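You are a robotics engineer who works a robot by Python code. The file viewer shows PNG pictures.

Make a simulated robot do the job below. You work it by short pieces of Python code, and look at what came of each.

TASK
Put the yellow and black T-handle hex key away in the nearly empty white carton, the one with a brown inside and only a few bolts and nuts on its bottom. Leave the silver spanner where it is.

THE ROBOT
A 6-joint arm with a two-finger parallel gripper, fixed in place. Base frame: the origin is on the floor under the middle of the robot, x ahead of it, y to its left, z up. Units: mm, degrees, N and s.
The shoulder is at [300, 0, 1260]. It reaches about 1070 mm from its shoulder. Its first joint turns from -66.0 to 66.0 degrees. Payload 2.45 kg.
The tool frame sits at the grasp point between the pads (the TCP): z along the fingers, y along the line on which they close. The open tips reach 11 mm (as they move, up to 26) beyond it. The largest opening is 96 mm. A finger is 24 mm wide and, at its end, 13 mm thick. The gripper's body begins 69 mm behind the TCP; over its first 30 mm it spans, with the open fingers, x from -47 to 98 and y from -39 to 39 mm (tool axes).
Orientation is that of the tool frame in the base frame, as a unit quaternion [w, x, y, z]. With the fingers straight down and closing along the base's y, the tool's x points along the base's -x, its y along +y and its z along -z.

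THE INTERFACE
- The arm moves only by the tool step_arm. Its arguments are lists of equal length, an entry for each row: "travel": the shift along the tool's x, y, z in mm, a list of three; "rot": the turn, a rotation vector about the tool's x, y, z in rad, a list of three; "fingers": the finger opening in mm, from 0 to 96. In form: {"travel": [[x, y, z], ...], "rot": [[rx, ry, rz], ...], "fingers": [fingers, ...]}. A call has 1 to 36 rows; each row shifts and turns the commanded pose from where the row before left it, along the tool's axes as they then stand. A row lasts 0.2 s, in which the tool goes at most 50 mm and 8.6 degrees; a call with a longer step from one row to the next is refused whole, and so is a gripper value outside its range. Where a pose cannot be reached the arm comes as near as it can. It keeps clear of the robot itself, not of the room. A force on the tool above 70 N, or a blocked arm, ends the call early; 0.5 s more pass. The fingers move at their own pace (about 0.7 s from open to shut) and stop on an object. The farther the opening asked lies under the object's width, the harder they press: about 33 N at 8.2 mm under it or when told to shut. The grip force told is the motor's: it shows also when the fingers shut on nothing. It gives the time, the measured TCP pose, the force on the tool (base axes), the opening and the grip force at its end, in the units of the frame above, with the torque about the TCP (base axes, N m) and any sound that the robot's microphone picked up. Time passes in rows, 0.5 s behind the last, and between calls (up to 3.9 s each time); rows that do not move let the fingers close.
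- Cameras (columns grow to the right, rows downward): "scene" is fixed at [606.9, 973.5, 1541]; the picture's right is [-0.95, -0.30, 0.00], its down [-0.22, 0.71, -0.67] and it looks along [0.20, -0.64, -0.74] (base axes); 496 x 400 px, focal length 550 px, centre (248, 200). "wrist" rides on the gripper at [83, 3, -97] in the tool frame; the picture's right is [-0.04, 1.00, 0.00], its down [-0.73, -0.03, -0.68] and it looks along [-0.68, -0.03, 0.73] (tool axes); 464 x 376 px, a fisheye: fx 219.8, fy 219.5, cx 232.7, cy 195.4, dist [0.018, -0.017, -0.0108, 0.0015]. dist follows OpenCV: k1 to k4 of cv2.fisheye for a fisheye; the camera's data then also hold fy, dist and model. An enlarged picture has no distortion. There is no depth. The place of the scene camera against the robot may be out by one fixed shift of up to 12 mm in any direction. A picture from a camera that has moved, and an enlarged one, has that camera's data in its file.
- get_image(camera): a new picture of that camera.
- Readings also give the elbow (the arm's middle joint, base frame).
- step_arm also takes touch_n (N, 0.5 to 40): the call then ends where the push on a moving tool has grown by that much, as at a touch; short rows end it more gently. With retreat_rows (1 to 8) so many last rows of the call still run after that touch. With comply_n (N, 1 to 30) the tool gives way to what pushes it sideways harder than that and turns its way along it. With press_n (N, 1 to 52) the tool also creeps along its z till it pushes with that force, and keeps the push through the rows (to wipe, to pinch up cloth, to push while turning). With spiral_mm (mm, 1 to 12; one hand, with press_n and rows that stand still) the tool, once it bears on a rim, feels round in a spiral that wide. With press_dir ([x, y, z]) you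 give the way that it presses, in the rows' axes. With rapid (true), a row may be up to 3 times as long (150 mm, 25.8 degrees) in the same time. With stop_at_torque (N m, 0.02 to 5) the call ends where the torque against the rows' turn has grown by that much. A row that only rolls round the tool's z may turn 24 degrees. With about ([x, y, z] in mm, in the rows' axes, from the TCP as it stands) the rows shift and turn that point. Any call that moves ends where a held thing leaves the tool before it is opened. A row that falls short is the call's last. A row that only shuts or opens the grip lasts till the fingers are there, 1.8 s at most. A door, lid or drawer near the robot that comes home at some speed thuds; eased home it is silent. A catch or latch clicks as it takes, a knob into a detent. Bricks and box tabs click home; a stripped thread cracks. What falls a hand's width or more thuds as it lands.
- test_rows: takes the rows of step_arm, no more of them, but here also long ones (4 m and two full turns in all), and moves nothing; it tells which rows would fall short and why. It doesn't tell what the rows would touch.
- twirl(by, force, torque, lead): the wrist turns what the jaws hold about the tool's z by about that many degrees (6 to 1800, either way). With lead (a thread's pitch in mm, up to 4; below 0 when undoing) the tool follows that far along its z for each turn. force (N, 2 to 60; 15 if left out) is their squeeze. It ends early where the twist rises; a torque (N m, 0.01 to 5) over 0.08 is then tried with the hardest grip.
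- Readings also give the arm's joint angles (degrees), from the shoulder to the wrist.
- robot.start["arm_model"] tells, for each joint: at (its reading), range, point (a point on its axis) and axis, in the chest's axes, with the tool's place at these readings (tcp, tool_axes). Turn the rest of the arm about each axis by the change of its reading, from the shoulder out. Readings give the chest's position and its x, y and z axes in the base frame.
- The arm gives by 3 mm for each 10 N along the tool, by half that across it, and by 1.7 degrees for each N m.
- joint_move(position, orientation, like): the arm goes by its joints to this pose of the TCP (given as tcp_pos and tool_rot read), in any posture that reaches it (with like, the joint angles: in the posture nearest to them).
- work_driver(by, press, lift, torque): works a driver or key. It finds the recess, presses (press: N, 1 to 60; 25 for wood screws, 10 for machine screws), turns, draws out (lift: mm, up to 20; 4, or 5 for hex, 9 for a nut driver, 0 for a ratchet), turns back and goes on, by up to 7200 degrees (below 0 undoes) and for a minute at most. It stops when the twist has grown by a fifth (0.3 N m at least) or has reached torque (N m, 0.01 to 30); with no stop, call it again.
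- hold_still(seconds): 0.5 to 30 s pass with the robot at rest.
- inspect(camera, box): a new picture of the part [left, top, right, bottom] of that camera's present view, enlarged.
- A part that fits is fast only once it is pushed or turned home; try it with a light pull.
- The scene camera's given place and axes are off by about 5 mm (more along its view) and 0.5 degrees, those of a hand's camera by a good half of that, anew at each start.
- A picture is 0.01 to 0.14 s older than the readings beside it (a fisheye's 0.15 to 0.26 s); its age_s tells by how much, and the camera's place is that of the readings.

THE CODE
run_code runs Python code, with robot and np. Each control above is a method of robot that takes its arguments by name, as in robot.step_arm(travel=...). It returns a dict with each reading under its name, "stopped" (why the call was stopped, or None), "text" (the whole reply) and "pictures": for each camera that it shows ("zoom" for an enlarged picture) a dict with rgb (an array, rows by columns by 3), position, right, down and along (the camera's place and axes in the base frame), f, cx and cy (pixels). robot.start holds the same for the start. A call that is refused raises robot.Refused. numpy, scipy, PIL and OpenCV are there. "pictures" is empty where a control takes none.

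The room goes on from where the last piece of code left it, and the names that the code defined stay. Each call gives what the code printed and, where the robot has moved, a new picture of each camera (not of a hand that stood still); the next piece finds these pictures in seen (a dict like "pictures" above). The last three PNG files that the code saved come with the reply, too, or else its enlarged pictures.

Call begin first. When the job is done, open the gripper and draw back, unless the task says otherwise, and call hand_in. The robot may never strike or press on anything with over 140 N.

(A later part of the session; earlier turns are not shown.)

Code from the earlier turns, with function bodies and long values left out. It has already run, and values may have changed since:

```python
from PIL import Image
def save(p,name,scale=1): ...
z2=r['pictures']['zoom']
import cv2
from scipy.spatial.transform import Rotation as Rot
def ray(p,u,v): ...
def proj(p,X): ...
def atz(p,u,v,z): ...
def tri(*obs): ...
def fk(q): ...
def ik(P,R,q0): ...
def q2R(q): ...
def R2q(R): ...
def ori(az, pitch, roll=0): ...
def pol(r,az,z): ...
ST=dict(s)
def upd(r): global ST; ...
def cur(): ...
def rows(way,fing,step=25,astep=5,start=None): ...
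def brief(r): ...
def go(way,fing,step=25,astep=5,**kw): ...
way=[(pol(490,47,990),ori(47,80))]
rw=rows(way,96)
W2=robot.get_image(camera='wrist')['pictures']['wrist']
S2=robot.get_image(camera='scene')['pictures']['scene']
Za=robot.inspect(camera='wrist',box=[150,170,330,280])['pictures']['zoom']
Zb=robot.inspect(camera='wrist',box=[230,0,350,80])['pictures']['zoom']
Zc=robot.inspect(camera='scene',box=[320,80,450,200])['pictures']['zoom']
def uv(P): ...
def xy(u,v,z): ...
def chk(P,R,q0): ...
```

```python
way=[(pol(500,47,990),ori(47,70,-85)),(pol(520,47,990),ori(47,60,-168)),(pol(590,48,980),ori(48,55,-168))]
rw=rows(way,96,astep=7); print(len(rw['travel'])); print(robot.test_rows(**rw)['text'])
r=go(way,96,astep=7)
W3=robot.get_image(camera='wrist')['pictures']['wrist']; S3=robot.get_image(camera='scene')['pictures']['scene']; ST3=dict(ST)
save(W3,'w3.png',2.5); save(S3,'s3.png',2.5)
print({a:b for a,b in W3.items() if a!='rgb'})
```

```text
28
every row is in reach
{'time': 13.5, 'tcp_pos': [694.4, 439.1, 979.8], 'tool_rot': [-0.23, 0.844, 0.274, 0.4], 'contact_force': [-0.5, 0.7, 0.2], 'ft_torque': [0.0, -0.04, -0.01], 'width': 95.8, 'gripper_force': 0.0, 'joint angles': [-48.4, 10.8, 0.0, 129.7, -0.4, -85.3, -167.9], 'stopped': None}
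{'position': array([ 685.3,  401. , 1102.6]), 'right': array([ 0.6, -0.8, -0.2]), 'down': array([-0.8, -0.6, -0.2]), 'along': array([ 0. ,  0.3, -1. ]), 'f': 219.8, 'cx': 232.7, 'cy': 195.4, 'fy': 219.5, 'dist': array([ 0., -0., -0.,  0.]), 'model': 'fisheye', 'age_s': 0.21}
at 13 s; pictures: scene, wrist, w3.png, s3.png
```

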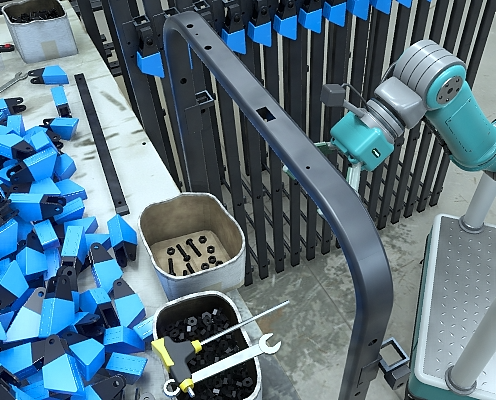

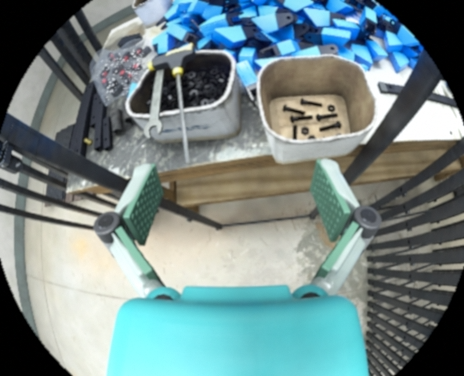

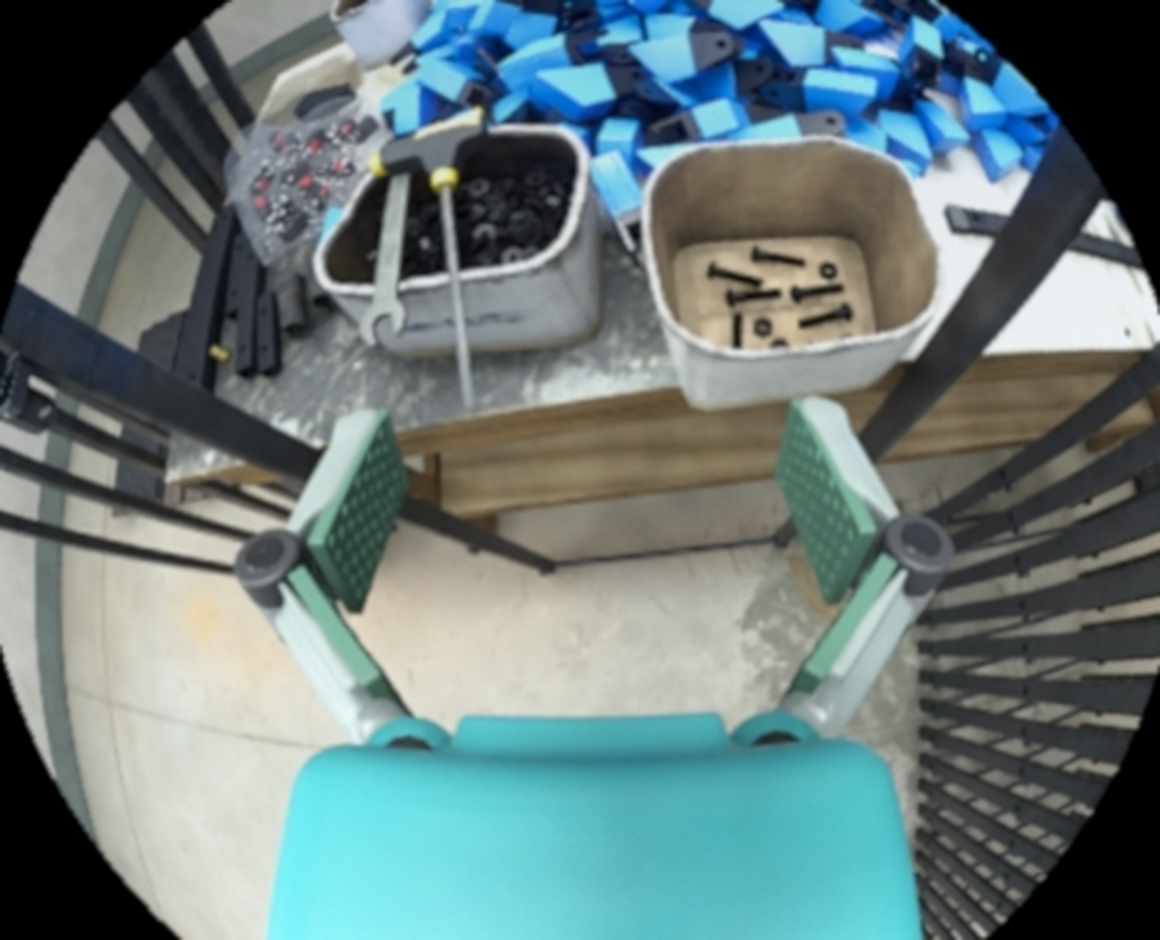

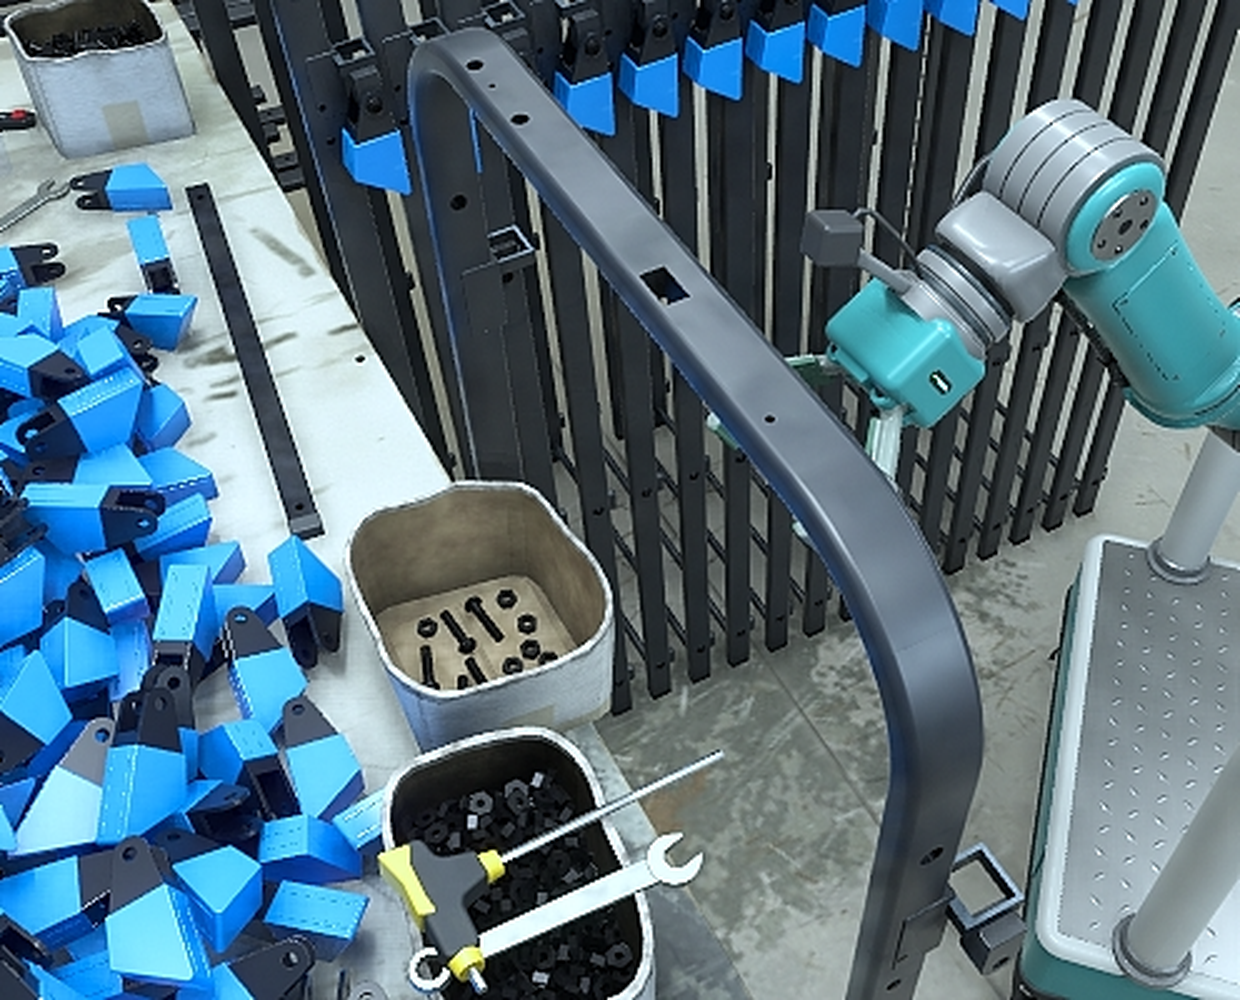

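```python
A3k=robot.inspect(camera='wrist',box=[110,30,250,170])['pictures']['zoom']; save(A3k,'a3k.png',2)
A3c=robot.inspect(camera='wrist',box=[245,35,385,175])['pictures']['zoom']; save(A3c,'a3c.png',2)
way=[(xy(620,10,950),ori(45,52,-168)),(xy(730,-20,945),ori(43,50,-168))]
rw=rows(way,96); print(len(rw['travel'])); print(robot.test_rows(**rw)['text'])
for P,R in way: chk(P,R,ST['joint angles'])
r=go(way,96,step=20)
W4=robot.get_image(camera='wrist')['pictures']['wrist']; ST4=dict(ST)
save(W4,'w4.png',2.5)
```

```text
7
every row is in reach
uvz [620.  10. 950.] q [ -46.4   12.7    0.   122.4   -1.1  -83.1 -167. ] err 0.0 elbow [137.8   2.8 835.5] wrist [ 445.4   10.1 1086.4]
uvz [730. -20. 945.] q [ -43.6   25.     0.   103.3   -0.5  -78.3 -167.5] err 0.0 elbow [225.3  -5.9 874.7] wrist [ 560.3  -14.  1087.4]
{'time': 15.8, 'tcp_pos': [828.8, 501.4, 944.1], 'tool_rot': [-0.197, 0.873, 0.24, 0.376], 'contact_force': [0.5, -0.4, 0.9], 'ft_torque': [0.02, 0.0, -0.02], 'width': 95.8, 'gripper_force': 0.0, 'joint angles': [-43.7, 24.8, 0.0, 104.0, -0.5, -78.6, -167.3], 'stopped': None}
at 16 s; pictures: scene, wrist, a3k.png, a3c.png, w4.png
```

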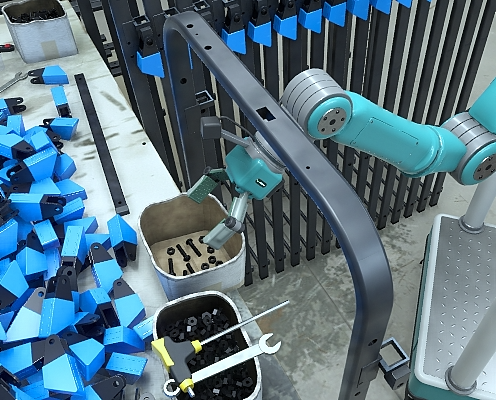

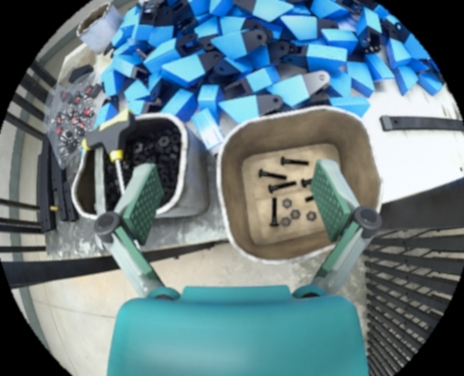

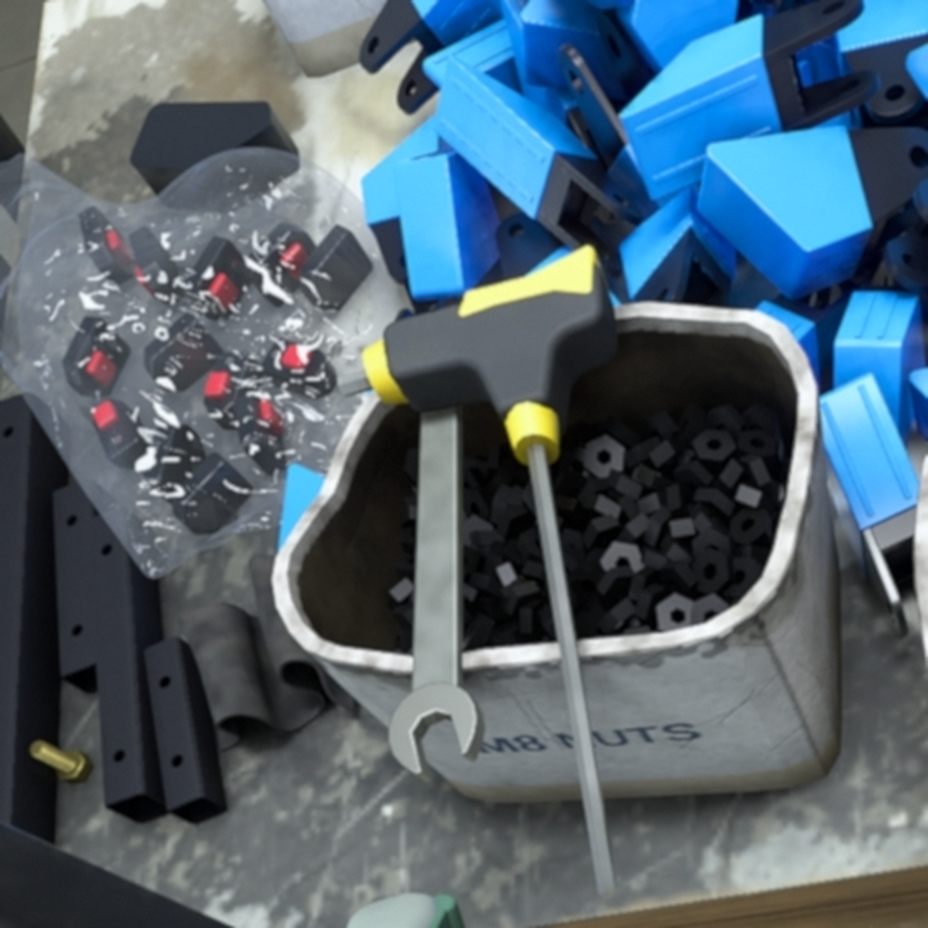

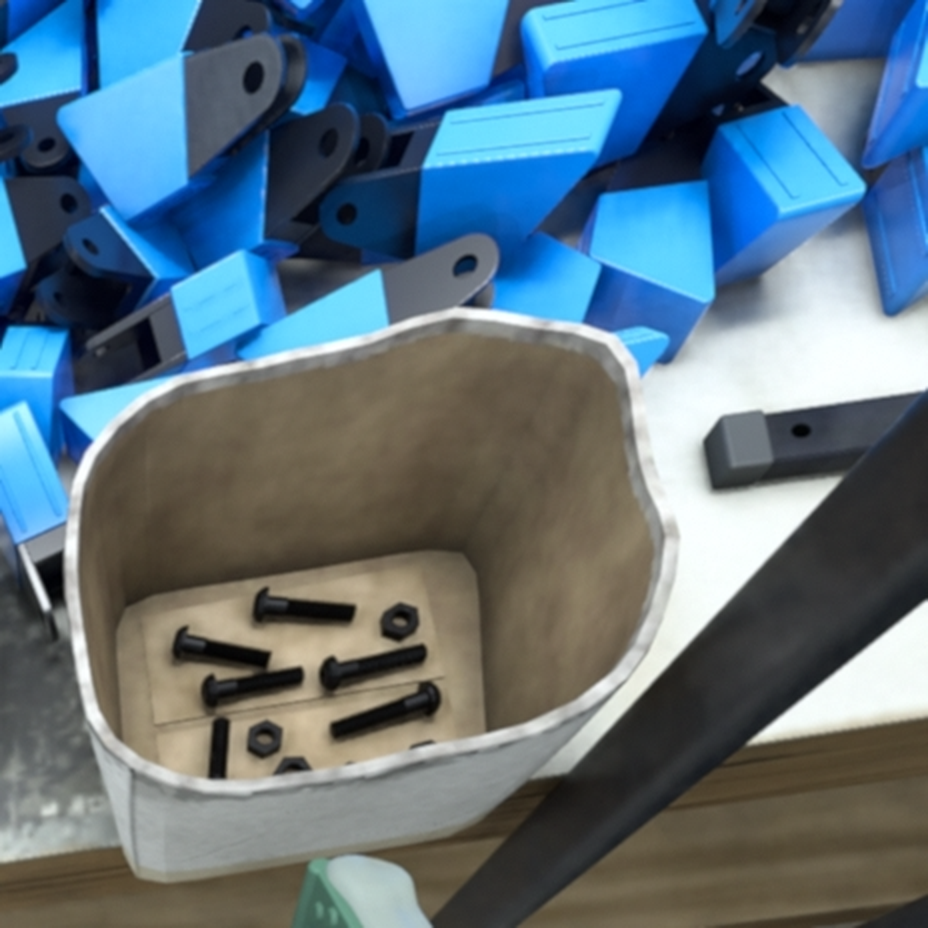

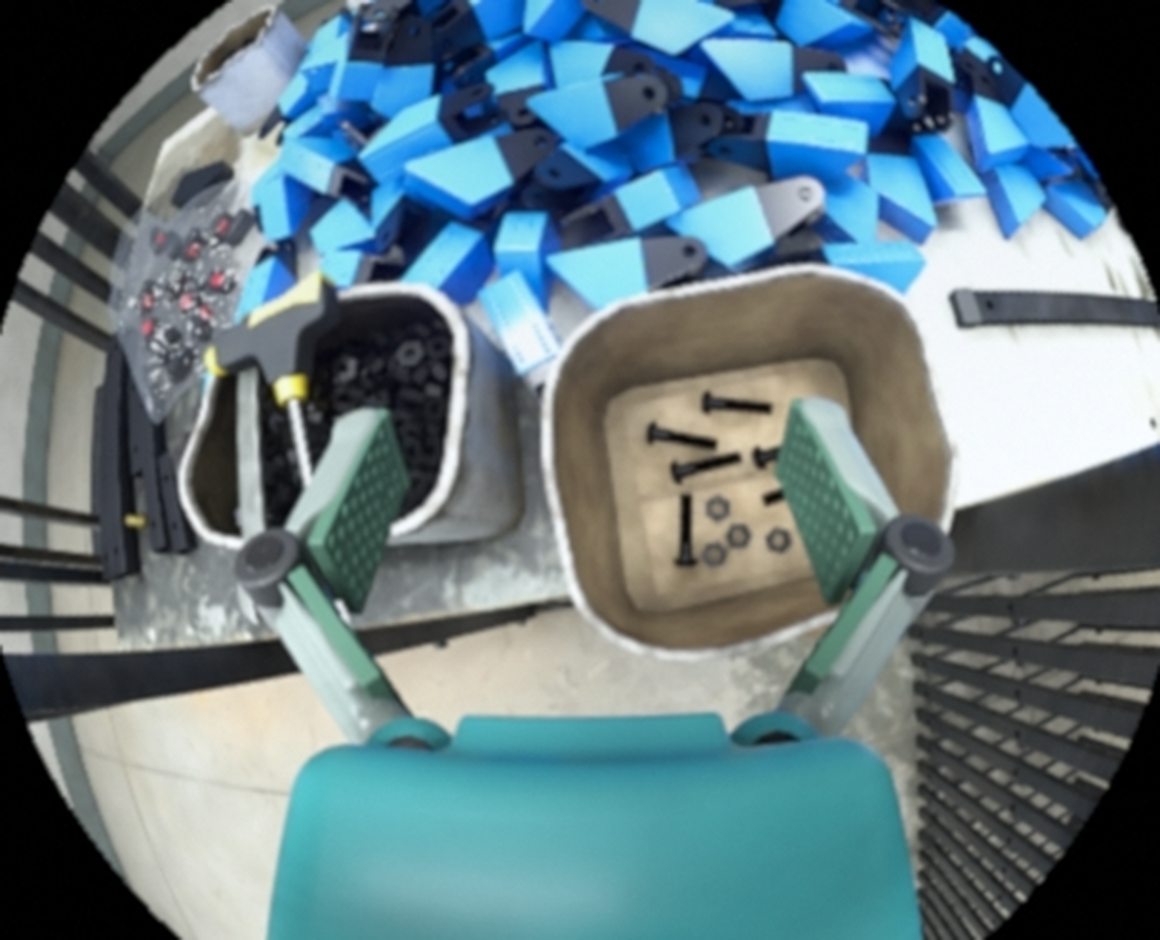

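```python
A4c=robot.inspect(camera='wrist',box=[210,95,390,275])['pictures']['zoom']; save(A4c,'a4c.png',2)
A4k=robot.inspect(camera='wrist',box=[65,100,165,200])['pictures']['zoom']; save(A4k,'a4k.png',2)
way=[(xy(750,125,945),ori(49.6,48,-175))]
rw=rows(way,96); print(len(rw['travel'])); print(robot.test_rows(**rw)['text'])
for P,R in way: chk(P,R,ST['joint angles'])
r=go(way,96,step=20)
W5=robot.get_image(camera='wrist')['pictures']['wrist']; ST5=dict(ST)
A5k=robot.inspect(camera='wrist',box=[150,70,310,280])['pictures']['zoom']; save(A5k,'a5k.png',2)
```

```text
6
every row is in reach
uvz [750. 125. 945.] q [ -55.9   29.4    0.    96.9   -4.7  -78.5 -169.9] err 0.0 elbow [249.3  47.4 892.9] wrist [ 585.8  111.9 1093.3]
{'time': 18.5, 'tcp_pos': [743.3, 620.0, 947.1], 'tool_rot': [-0.185, 0.847, 0.346, 0.359], 'contact_force': [-0.3, 0.2, 0.1], 'ft_torque': [0.01, 0.01, -0.02], 'width': 95.8, 'gripper_force': 0.0, 'joint angles': [-55.9, 29.7, 0.0, 97.2, -4.9, -79.3, -169.7], 'stopped': None}
at 19 s; pictures: scene, wrist, a4c.png, a4k.png, a5k.png
```

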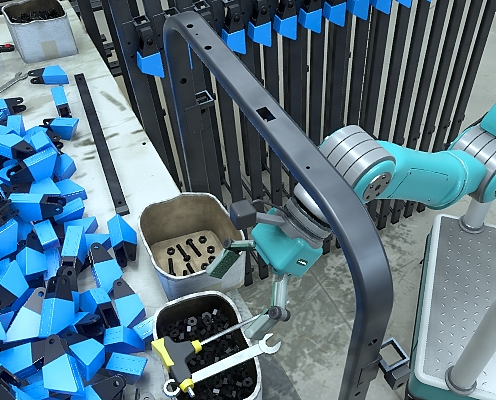

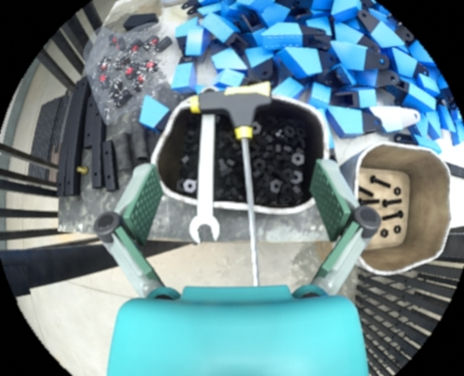

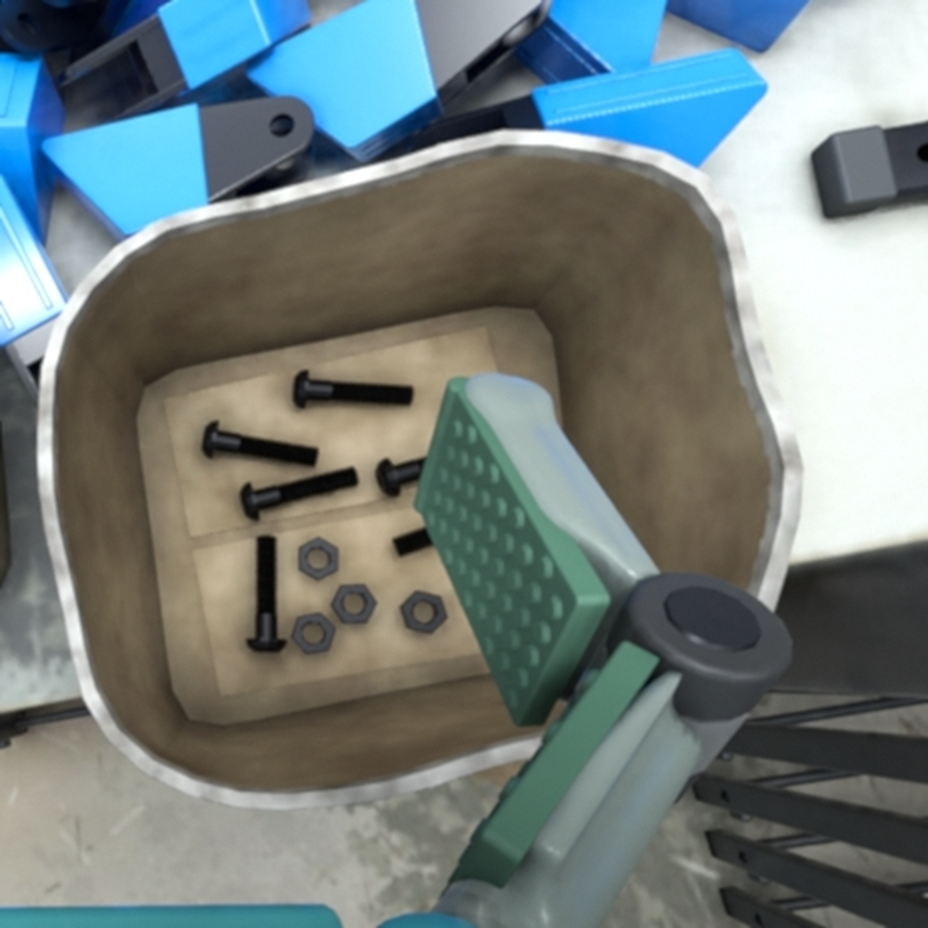

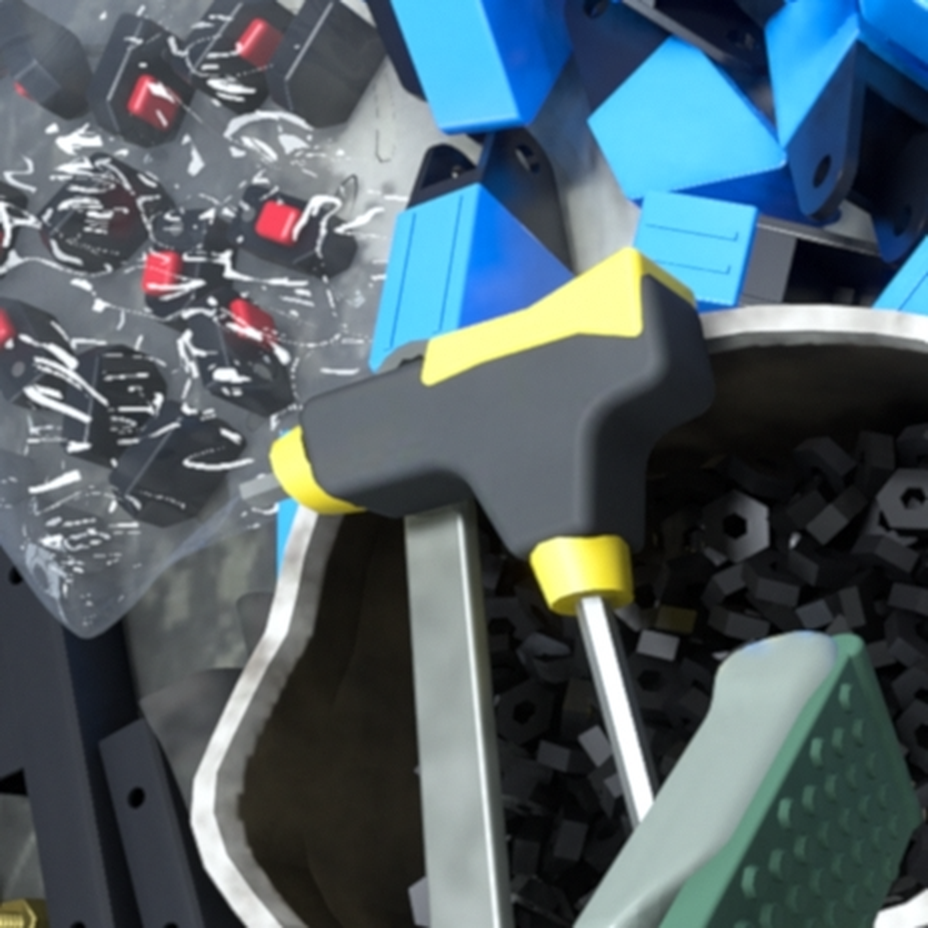

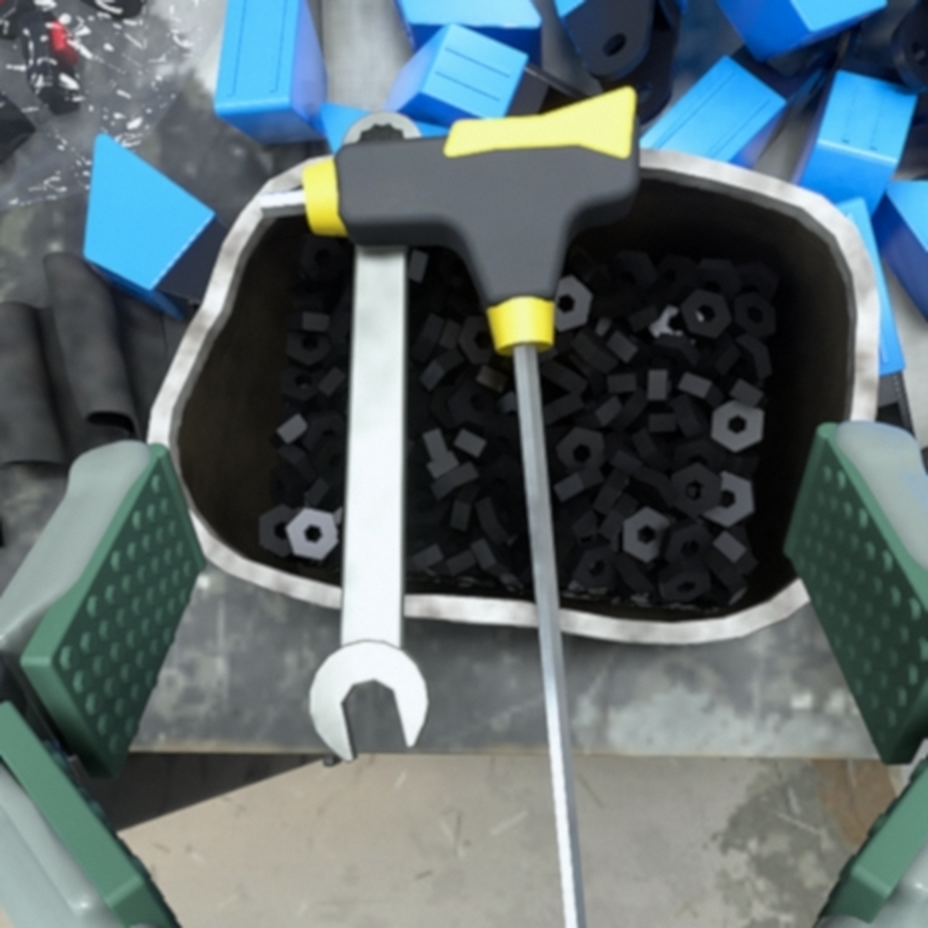

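```python
def T(name,*obs):
    X,e=tri(*[(p,a/2,b/2) for p,a,b in obs]); print(name,'xyz',X,'uvz',uv(X),e); return X
kc=T('shaft at collar',(A3k,537,450),(A4k,592,602),(A5k,525,347),(Zb,330,657))
kc2=T('shaft at collar, no Zb',(A3k,537,450),(A4k,592,602),(A5k,525,347))
kt=T('tip',(A3k,605,890),(Zb,487,412))
y1=T('yellow corner far right top',(A3k,592,246),(A4k,634,249),(A5k,633,88))
y2=T('yellow corner near right top',(A3k,591,292),(A4k,640,335),(A5k,629,157))
y3=T('yellow corner near left top',(A3k,460,315),(A4k,425,384),(A5k,446,155))
st=T('short tip',(A3k,343,388),(A4k,243,493),(A5k,262,205),(Zb,478,690))
sj=T('spanner jaw L',(A3k,418,772),(A5k,349,759),(Zb,645,512))
sj2=T('spanner jaw R',(A3k,464,755),(A5k,411,746),(Zb,560,518))
print('carton')
b1=T('bolt1 tip',(A3c,355,612),(A4c,412,395))
b2=T('bolt2 tip',(A3c,269,660),(A4c,317,457))
n1=T('nut',(A3c,265,738),(A4c,318,558))
f1=T('floor corner',(A3c,462,554),(A4c,533,310))
f2=T('floor corner L',(A3c,127,608),(A4c,146,386))
r1=T('rim peak',(A3c,458,313),(A4c,505,138))
r2=T('rim corner',(A3c,617,342),(A4c,700,182))
r3=T('rim right',(A3c,672,535),(A4c,792,465))
```

```text
shaft at collar xyz [783.6 656.  873.1] uvz [805.8 121.9 873.1] [2.2, 1.3, 1.1, 4.4]
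shaft at collar, no Zb xyz [784.9 655.1 872.9] uvz [806.1 120.3 872.9] [0.6, 0.1, 0.6]
tip xyz [689.6 549.9 855. ] uvz [664.3 113.3 855. ] [1.6, 1.6]
yellow corner far right top xyz [843.5 676.5 884.7] uvz [862.7  94.  884.7] [0.6, 0.3, 0.4]
yellow corner near right top xyz [831.  665.9 884.1] uvz [846.3  95.4 884.1] [0.5, 0.3, 0.3]
yellow corner near left top xyz [802.4 697.4 886.6] uvz [848.4 137.9 886.6] [0.7, 0.1, 0.6]
short tip xyz [763.9 728.1 879.7] uvz [842.9 186.8 879.7] [2.9, 0.9, 1.3, 4.1]
spanner jaw L xyz [680.5 618.  863.9] uvz [706.  167.9 863.9] [3.5, 2.0, 3.1]
spanner jaw R xyz [694.5 608.6 863.8] uvz [709.3 151.4 863.8] [2.6, 1.7, 1.7]
carton
bolt1 tip xyz [917.2 472.  772.4] uvz [ 770.2 -102.7  772.4] [0.2, 0.2]
bolt2 tip xyz [883.2 487.4 771.5] uvz [757.  -67.7 771.5] [0.3, 0.3]
nut xyz [854.  468.7 772.3] uvz [723.2 -60.3 772.3] [0.2, 0.2]
floor corner xyz [963.9 453.8 766. ] uvz [ 790.3 -148.6  766. ] [0.2, 0.2]
floor corner L xyz [875.  552.8 766.9] uvz [797.5 -15.7 766.9] [0.0, 0.0]
rim peak xyz [954.7 486.  860.8] uvz [ 806.6 -119.3  860.8] [0.3, 0.3]
rim corner xyz [966.  442.7 859.3] uvz [ 784.  -157.9  859.3] [0.5, 0.5]
rim right xyz [916.5 396.4 861.5] uvz [ 716.2 -155.6  861.5] [0.3, 0.3]
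at 19 s; pictures: none, as the robot has not moved
```

```python
rimpx=[(505,148),(600,156),(680,186),(715,225),(735,300),(755,390),(783,465),(772,550),(750,600),(540,738),(440,765),(330,790),(250,790),(170,765),(115,715),(85,650),(60,540),(52,440),(62,350),(100,285),(160,235),(260,208),(380,180)]
RIM=np.array([uv(atz(A4c,a/2,b/2,860)) for a,b in rimpx])
rimpx3=[(660,535),(645,610),(610,668),(540,715),(430,745),(300,772),(215,780),(140,755),(95,700),(78,600),(80,500),(110,440),(170,390),(300,357),(458,322),(600,345)]
RIM3=np.array([uv(atz(A3c,a/2,b/2,860)) for a,b in rimpx3])
flpx=[(146,386),(178,370),(498,307),(533,310),(552,337),(562,420),(490,675),(225,724),(192,720),(174,690),(137,420)]
FL=np.array([uv(atz(A4c,a/2,b/2,766)) for a,b in flpx])
FL3=np.array([uv(atz(A3c,a/2,b/2,766)) for a,b in [(127,608),(155,596),(430,549),(462,554),(477,575),(485,725),(117,632)]])
print(RIM[:,:2].round().tolist()); print(RIM3[:,:2].round().tolist()); print(FL[:,:2].round().tolist()); print(FL3[:,:2].round().tolist())
keypx=[(262,197),(303,192),(303,165),(335,153),(450,130),(550,113),(636,92),(638,190),(625,217),(575,232),(553,300),(553,345),(497,355),(487,305),(455,248),(350,240),(310,233),(305,213),(262,213)]
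KEY=np.array([uv(atz(A5k,a/2,b/2,878)) for a,b in keypx]); print(KEY[:,:2].round().tolist())
SP=np.array([uv(atz(A5k,a/2,b/2,865)) for a,b in [(356,250),(407,250),(402,640),(342,640)]]); print(SP)
print('shaft',[uv(atz(A5k,a/2,b/2,z)) for a,b,z in [(525,347,873),(549,610,863),(574,925,856)]])
print('near rim',[uv(atz(A5k,a/2,b/2,860)) for a,b in [(450,606),(600,625)]])
# rectified top views
def ortho(p,z,u0,u1,v0,v1,sc=4):
    us=np.arange(u1,u0,-1/sc); vs=np.arange(v1,v0,-1/sc)
    V,U=np.meshgrid(vs,us)
    X=np.stack([300+(U-V)/2**.5,(U+V)/2**.5,np.full_like(U,z)],-1)-np.array(p['position'])
    c=[X@np.array(p[k]) for k in ('right','down','along')]
    mx=p['cx']+p['f']*c[0]/c[2]; my=p['cy']+p['f']*c[1]/c[2]
    im=cv2.remap(p['rgb'].astype(np.uint8),mx.astype(np.float32),my.astype(np.float32),cv2.INTER_CUBIC)
    for u in range(int(np.ceil(u0/20)*20),int(u1),20):
        y=int((u1-u)*sc); cv2.line(im,(0,y),(im.shape[1],y),(255,80,80),1); cv2.putText(im,str(u),(2,y-2),0,.4,(255,255,0),1)
    for v in range(int(np.ceil(v0/20)*20),int(v1),20):
        x=int((v1-v)*sc); cv2.line(im,(x,0),(x,im.shape[0]),(255,80,80),1); cv2.putText(im,str(v),(x+2,12),0,.4,(255,255,0),1)
    return im
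Image.fromarray(ortho(A5k,876,690,890,50,230)).save('o1.png')
Image.fromarray(ortho(A4c,860,640,840,-190,40)).save('o2.png')
Image.fromarray(ortho(A4c,768,640,840,-190,40)).save('o3.png')
Pp,Rr=cur()
for yy in (48,-48):
    for xx in (12,-12): print(xx,yy,proj(A5k,Pp+Rr@[xx,yy,11])*2)
```

```text
[[804.0, -119.0], [796.0, -139.0], [784.0, -153.0], [773.0, -157.0], [755.0, -156.0], [734.0, -154.0], [717.0, -155.0], [699.0, -148.0], [690.0, -141.0], [669.0, -92.0], [667.0, -70.0], [665.0, -45.0], [668.0, -27.0], [677.0, -10.0], [691.0, 1.0], [708.0, 5.0], [736.0, 6.0], [761.0, 3.0], [784.0, -4.0], [798.0, -17.0], [807.0, -35.0], [807.0, -61.0], [805.0, -90.0]]
[[718.0, -154.0], [696.0, -145.0], [681.0, -132.0], [671.0, -113.0], [668.0, -84.0], [666.0, -49.0], [669.0, -25.0], [681.0, -5.0], [701.0, 5.0], [737.0, 6.0], [773.0, 1.0], [793.0, -11.0], [806.0, -32.0], [806.0, -73.0], [804.0, -119.0], [784.0, -154.0]]
[[798.0, -16.0], [801.0, -28.0], [794.0, -138.0], [790.0, -149.0], [780.0, -152.0], [751.0, -148.0], [675.0, -106.0], [674.0, -18.0], [678.0, -7.0], [689.0, -3.0], [786.0, -10.0]]
[[798.0, -16.0], [801.0, -28.0], [796.0, -137.0], [790.0, -148.0], [780.0, -152.0], [715.0, -141.0], [788.0, -10.0]]
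[[845.0, 186.0], [846.0, 176.0], [853.0, 176.0], [856.0, 167.0], [860.0, 138.0], [862.0, 114.0], [866.0, 93.0], [841.0, 93.0], [835.0, 96.0], [832.0, 108.0], [815.0, 114.0], [804.0, 114.0], [802.0, 127.0], [815.0, 130.0], [829.0, 137.0], [833.0, 164.0], [835.0, 174.0], [840.0, 175.0], [841.0, 186.0]]
[[836.5 165.2 865. ]
 [835.8 151.6 865. ]
 [734.2 153.  865. ]
 [734.3 168.4 865. ]]
shaft [array([805.7, 120.8, 873. ]), array([741.4, 116. , 863. ]), array([662.7, 111. , 856. ])]
near rim [array([742.8, 141.4, 860. ]), array([737.6, 103.3, 860. ])]
12 48 [796.8 407.1]
-12 48 [766.3 528.5]
12 -48 [171.  428.3]
-12 -48 [210.6 545.1]
at 19 s; pictures: o1.png, o2.png, o3.png
```

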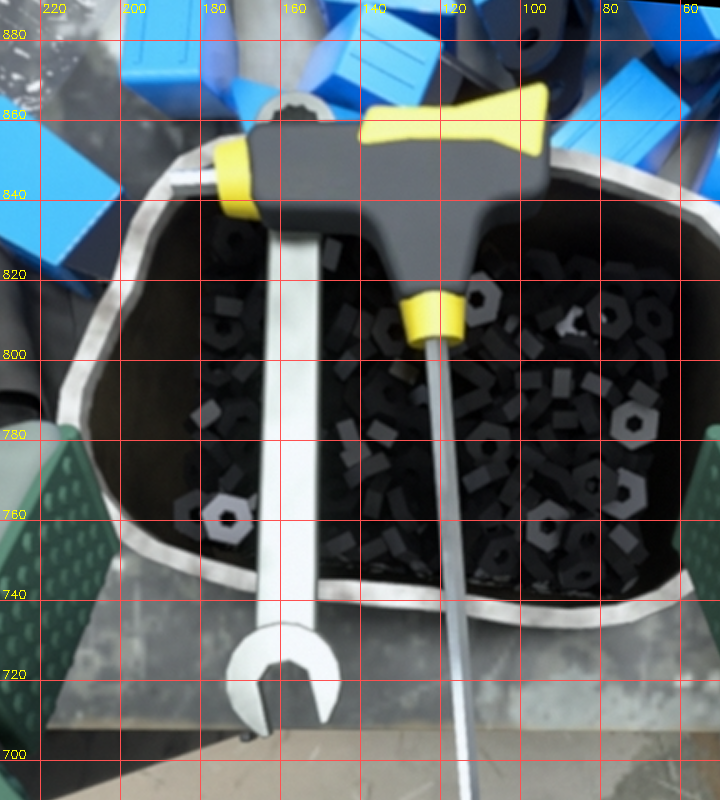

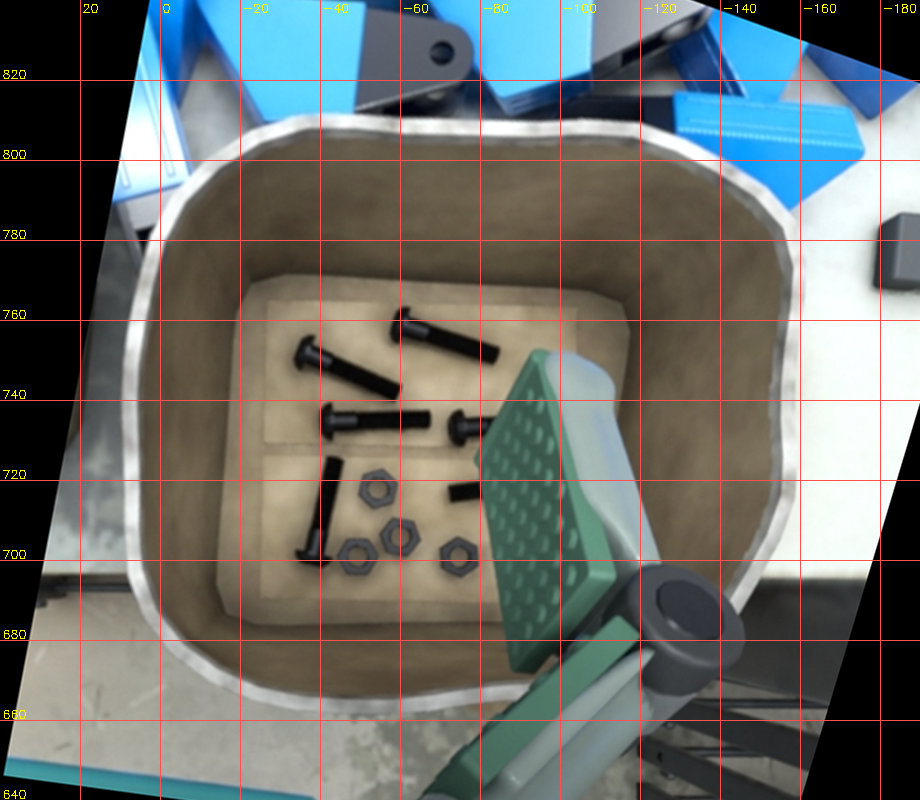

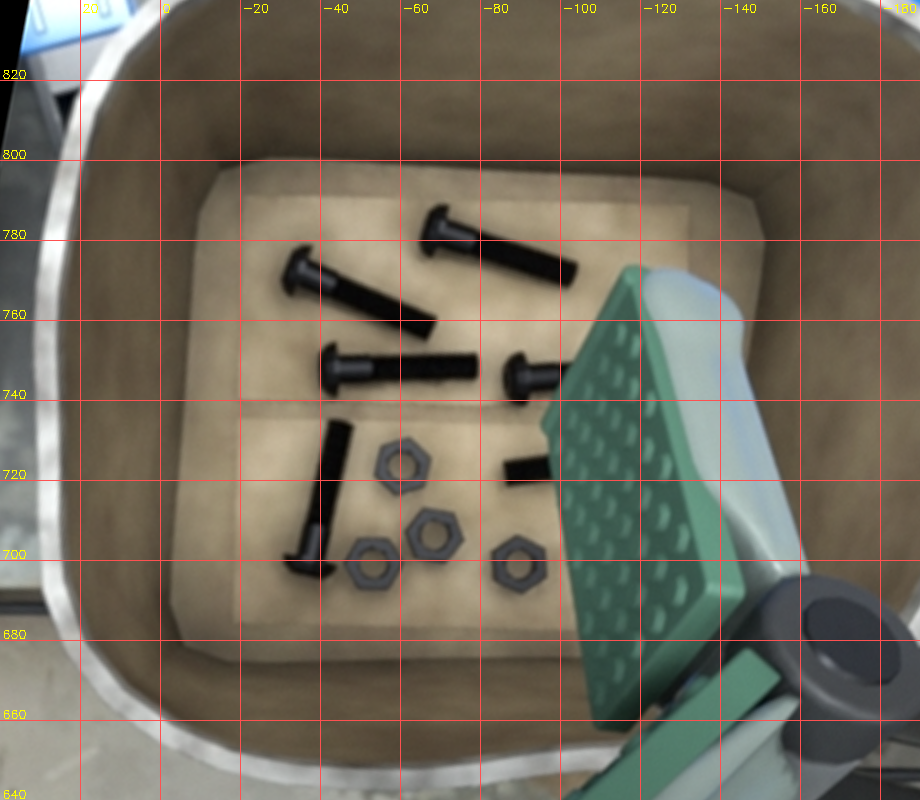

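```python
def dirxy(du,dv,dz): return np.array([(du-dv)/2**.5,(du+dv)/2**.5,dz])
def keyframe(yaw,slope,rho=0):
    # columns a (to the handle), b (left), c (up); yaw from u, slope>0: handle higher
    return Rot.from_euler('ZYX',[45+yaw,-slope,rho],degrees=True).as_matrix()
def tool_in_key(ang):
    # ang: angle between tool z and a
    t=np.radians(ang); z=np.array([np.cos(t),0,-np.sin(t)]); x=np.array([np.sin(t),0,np.cos(t)])
    return np.c_[x,np.cross(z,x),z]
C=xy(806,121.5,873)
for ang in (48,52):
  for rho in (0,3,5):
    K=keyframe(3.8,7,rho); R=K@tool_in_key(ang)
    P=C-24*K[:,0]-12*R[:,2]
    print(ang,rho,end=' '); chk(P,R,ST['joint angles'])
    print('   ',robot.test_rows(**rows([(P,R)],26))['text'])
print('nuts',uv(tri((A3k,604/2,455/2),(A5k,568/2,303/2))[0]),tri((A3k,604/2,455/2),(A5k,568/2,303/2))[1])
print('nuts',uv(tri((A3k,714/2,444/2),(A5k,706/2,313/2))[0]),tri((A3k,714/2,444/2),(A5k,706/2,313/2))[1])
print('nuts',uv(tri((A3k,678/2,614/2),(A5k,647/2,534/2))[0]),tri((A3k,678/2,614/2),(A5k,647/2,534/2))[1])
for yaw in (-70,-80,-90):
    K2=keyframe(yaw,-30); R=K2@tool_in_key(50); P=xy(724,-93,805)-24*K2[:,0]-12*R[:,2]
    chk(P,R,ST['joint angles']); print('  cam',uv(P+R@[83,3,-97]))
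r=upd(robot.step_arm(travel=[[0,0,0]]*2,rot=[[0,0,0]]*2,fingers=[26,26])); brief(r)
A6=robot.inspect(camera='wrist',box=[170,70,310,230])['pictures']['zoom']; save(A6,'a6.png',2)
```

```text
48 0 uvz [773.2 119.3 877.9] q [ -55.6   27.8    0.    88.3   -6.4  -67.4 -172. ] err 4.9 elbow [239.4  44.3 886. ] wrist [ 605.7  112.6 1022.8]
    every row is in reach
48 3 uvz [773.2 118.9 877.9] q [ -54.7   27.7    0.    88.5   -3.2  -67.2 -172. ] err 4.2 elbow [239.2  40.4 885.4] wrist [ 606.4  103.  1022.8]
    every row is in reach
48 5 uvz [773.3 118.5 877.9] q [ -54.1   27.6    0.    88.6   -1.   -67.  -172. ] err 3.7 elbow [239.1  37.8 885.1] wrist [ 606.9   96.5 1022.6]
    every row is in reach
52 0 uvz [773.8 119.4 878.6] q [ -55.5   29.7    0.    86.9   -6.   -71.9 -172. ] err 6.0 elbow [251.6  46.3 894.3] wrist [ 616.7  114.  1034.7]
    would fall short: row 3 (row 3: joint 6 at its end (1 is at the shoulder); short by 13.0 mm and 2.0 degrees; no clear posture reaches the last pose from here; it does with the tool turned by [7.0, 8.0, 11.0] degrees about the base axes)
52 3 uvz [773.8 118.9 878.5] q [ -54.6   29.6    0.    87.2   -2.7  -71.7 -172. ] err 5.3 elbow [251.5  42.  893.7] wrist [ 617.4  103.8 1034.8]
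    would fall short: row 3 (row 3: joint 6 at its end (1 is at the shoulder); short by 13.0 mm and 1.0 degrees; no clear posture reaches the last pose from here; it does with the tool turned by [7.0, 8.0, 11.0] degrees about the base axes)
52 5 uvz [773.8 118.5 878.5] q [ -54.    29.5    0.    87.3   -0.5  -71.5 -172. ] err 4.8 elbow [251.4  39.2 893.3] wrist [ 617.9   97.1 1034.5]
    every row is in reach
nuts [828.6 109.2 843.6] [0.5, 0.5]
nuts [825.3  70.7 840.1] [0.4, 0.4]
nuts [763.4  88.2 839.5] [0.7, 0.7]
uvz [716.2 -71.5 828.8] q [ -42.2   40.4    0.    70.    -9.6 -106.2 -115.9] err 0.0 elbow [319.1 -16.3 948.2] wrist [ 703.1  -35.3 1047. ]
  cam [ 735.6 -133.5  938.8]
uvz [720.  -70.5 828.8] q [ -42.4   41.9    0.    67.2  -10.2 -106.6 -105.7] err 0.0 elbow [327.2 -15.2 956.8] wrist [ 713.4  -32.5 1047. ]
  cam [ 728.3 -134.9  938.8]
uvz [724.  -70.1 828.8] q [ -42.5   43.5    0.    64.2  -10.5 -107.   -95.6] err 0.0 elbow [335.8 -14.9 966.2] wrist [ 724.1  -31.6 1047. ]
  cam [ 721.  -135.   938.8]
{'time': 19.7, 'tcp_pos': [742.0, 620.6, 948.0], 'tool_rot': [-0.186, 0.845, 0.349, 0.36], 'contact_force': [-1.1, -0.5, 0.0], 'ft_torque': [-0.01, 0.01, 0.01], 'width': 25.6, 'gripper_force': 0.1, 'joint angles': [-55.8, 29.7, 0.0, 97.4, -4.7, -79.3, -170.2], 'stopped': None}
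at 20 s; pictures: scene, wrist, a6.png
```

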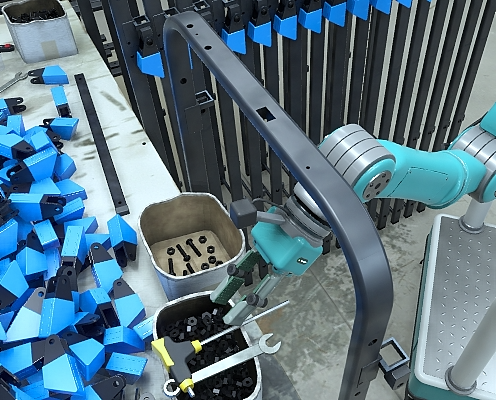

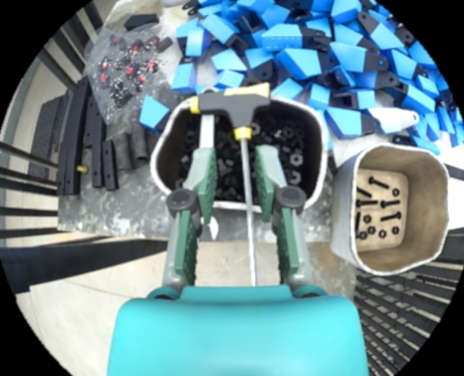

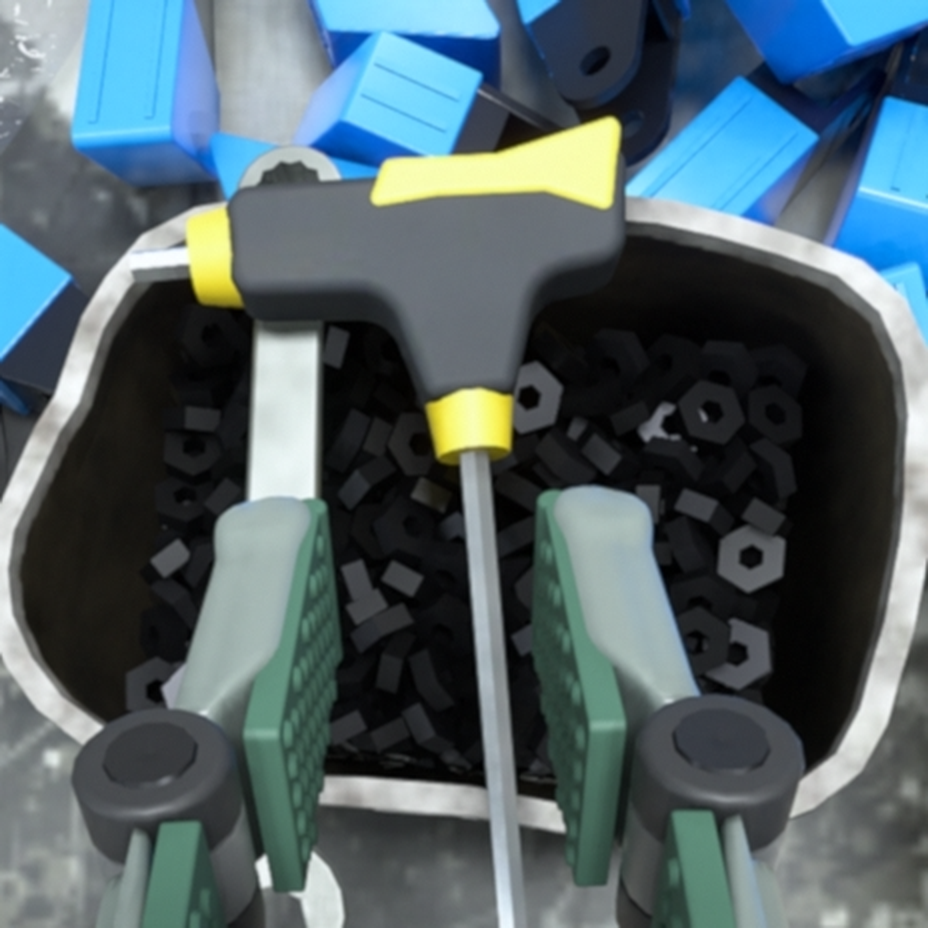

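```python
K=keyframe(3.3,7,3); RG=K@tool_in_key(48); PG=C-22*K[:,0]-12*RG[:,2]
way=[(PG+[0,0,38],RG)]
chk(*way[0],ST['joint angles'])
print(robot.test_rows(**rows(way,24,step=10,astep=2))['text'])
r=go(way,24,step=10,astep=2)
def err(P,R):
    p,r_=cur(); print('pos err uvz',uv(p)-uv(P),'rot err tool deg',np.degrees(Rot.from_matrix(R.T@r_).as_rotvec()))
err(*way[0])
A7=robot.inspect(camera='wrist',box=[160,70,320,290])['pictures']['zoom']; save(A7,'a7.png',2)
B7=robot.inspect(camera='scene',box=[140,270,300,400])['pictures']['zoom']; save(B7,'b7.png',2)
```

```text
uvz [775.2 119.3 916.2] q [ -54.7   29.8    0.    90.9   -3.3  -71.7 -172. ] err 3.3 elbow [253.   42.9 894.9] wrist [ 608.3  103.8 1061.1]
every row is in reach
{'time': 21.1, 'tcp_pos': [763.2, 632.2, 914.1], 'tool_rot': [-0.19, 0.836, 0.359, 0.369], 'contact_force': [0.8, -0.6, 0.3], 'ft_torque': [-0.03, 0.0, -0.01], 'width': 24.0, 'gripper_force': 0.1, 'joint angles': [-54.7, 29.5, 0.0, 91.5, -3.2, -71.9, -172.3], 'stopped': None}
pos err uvz [-0.6  0.2 -2.1] rot err tool deg [-0.6  0.   0.6]
at 21 s; pictures: scene, wrist, a7.png, b7.png
```

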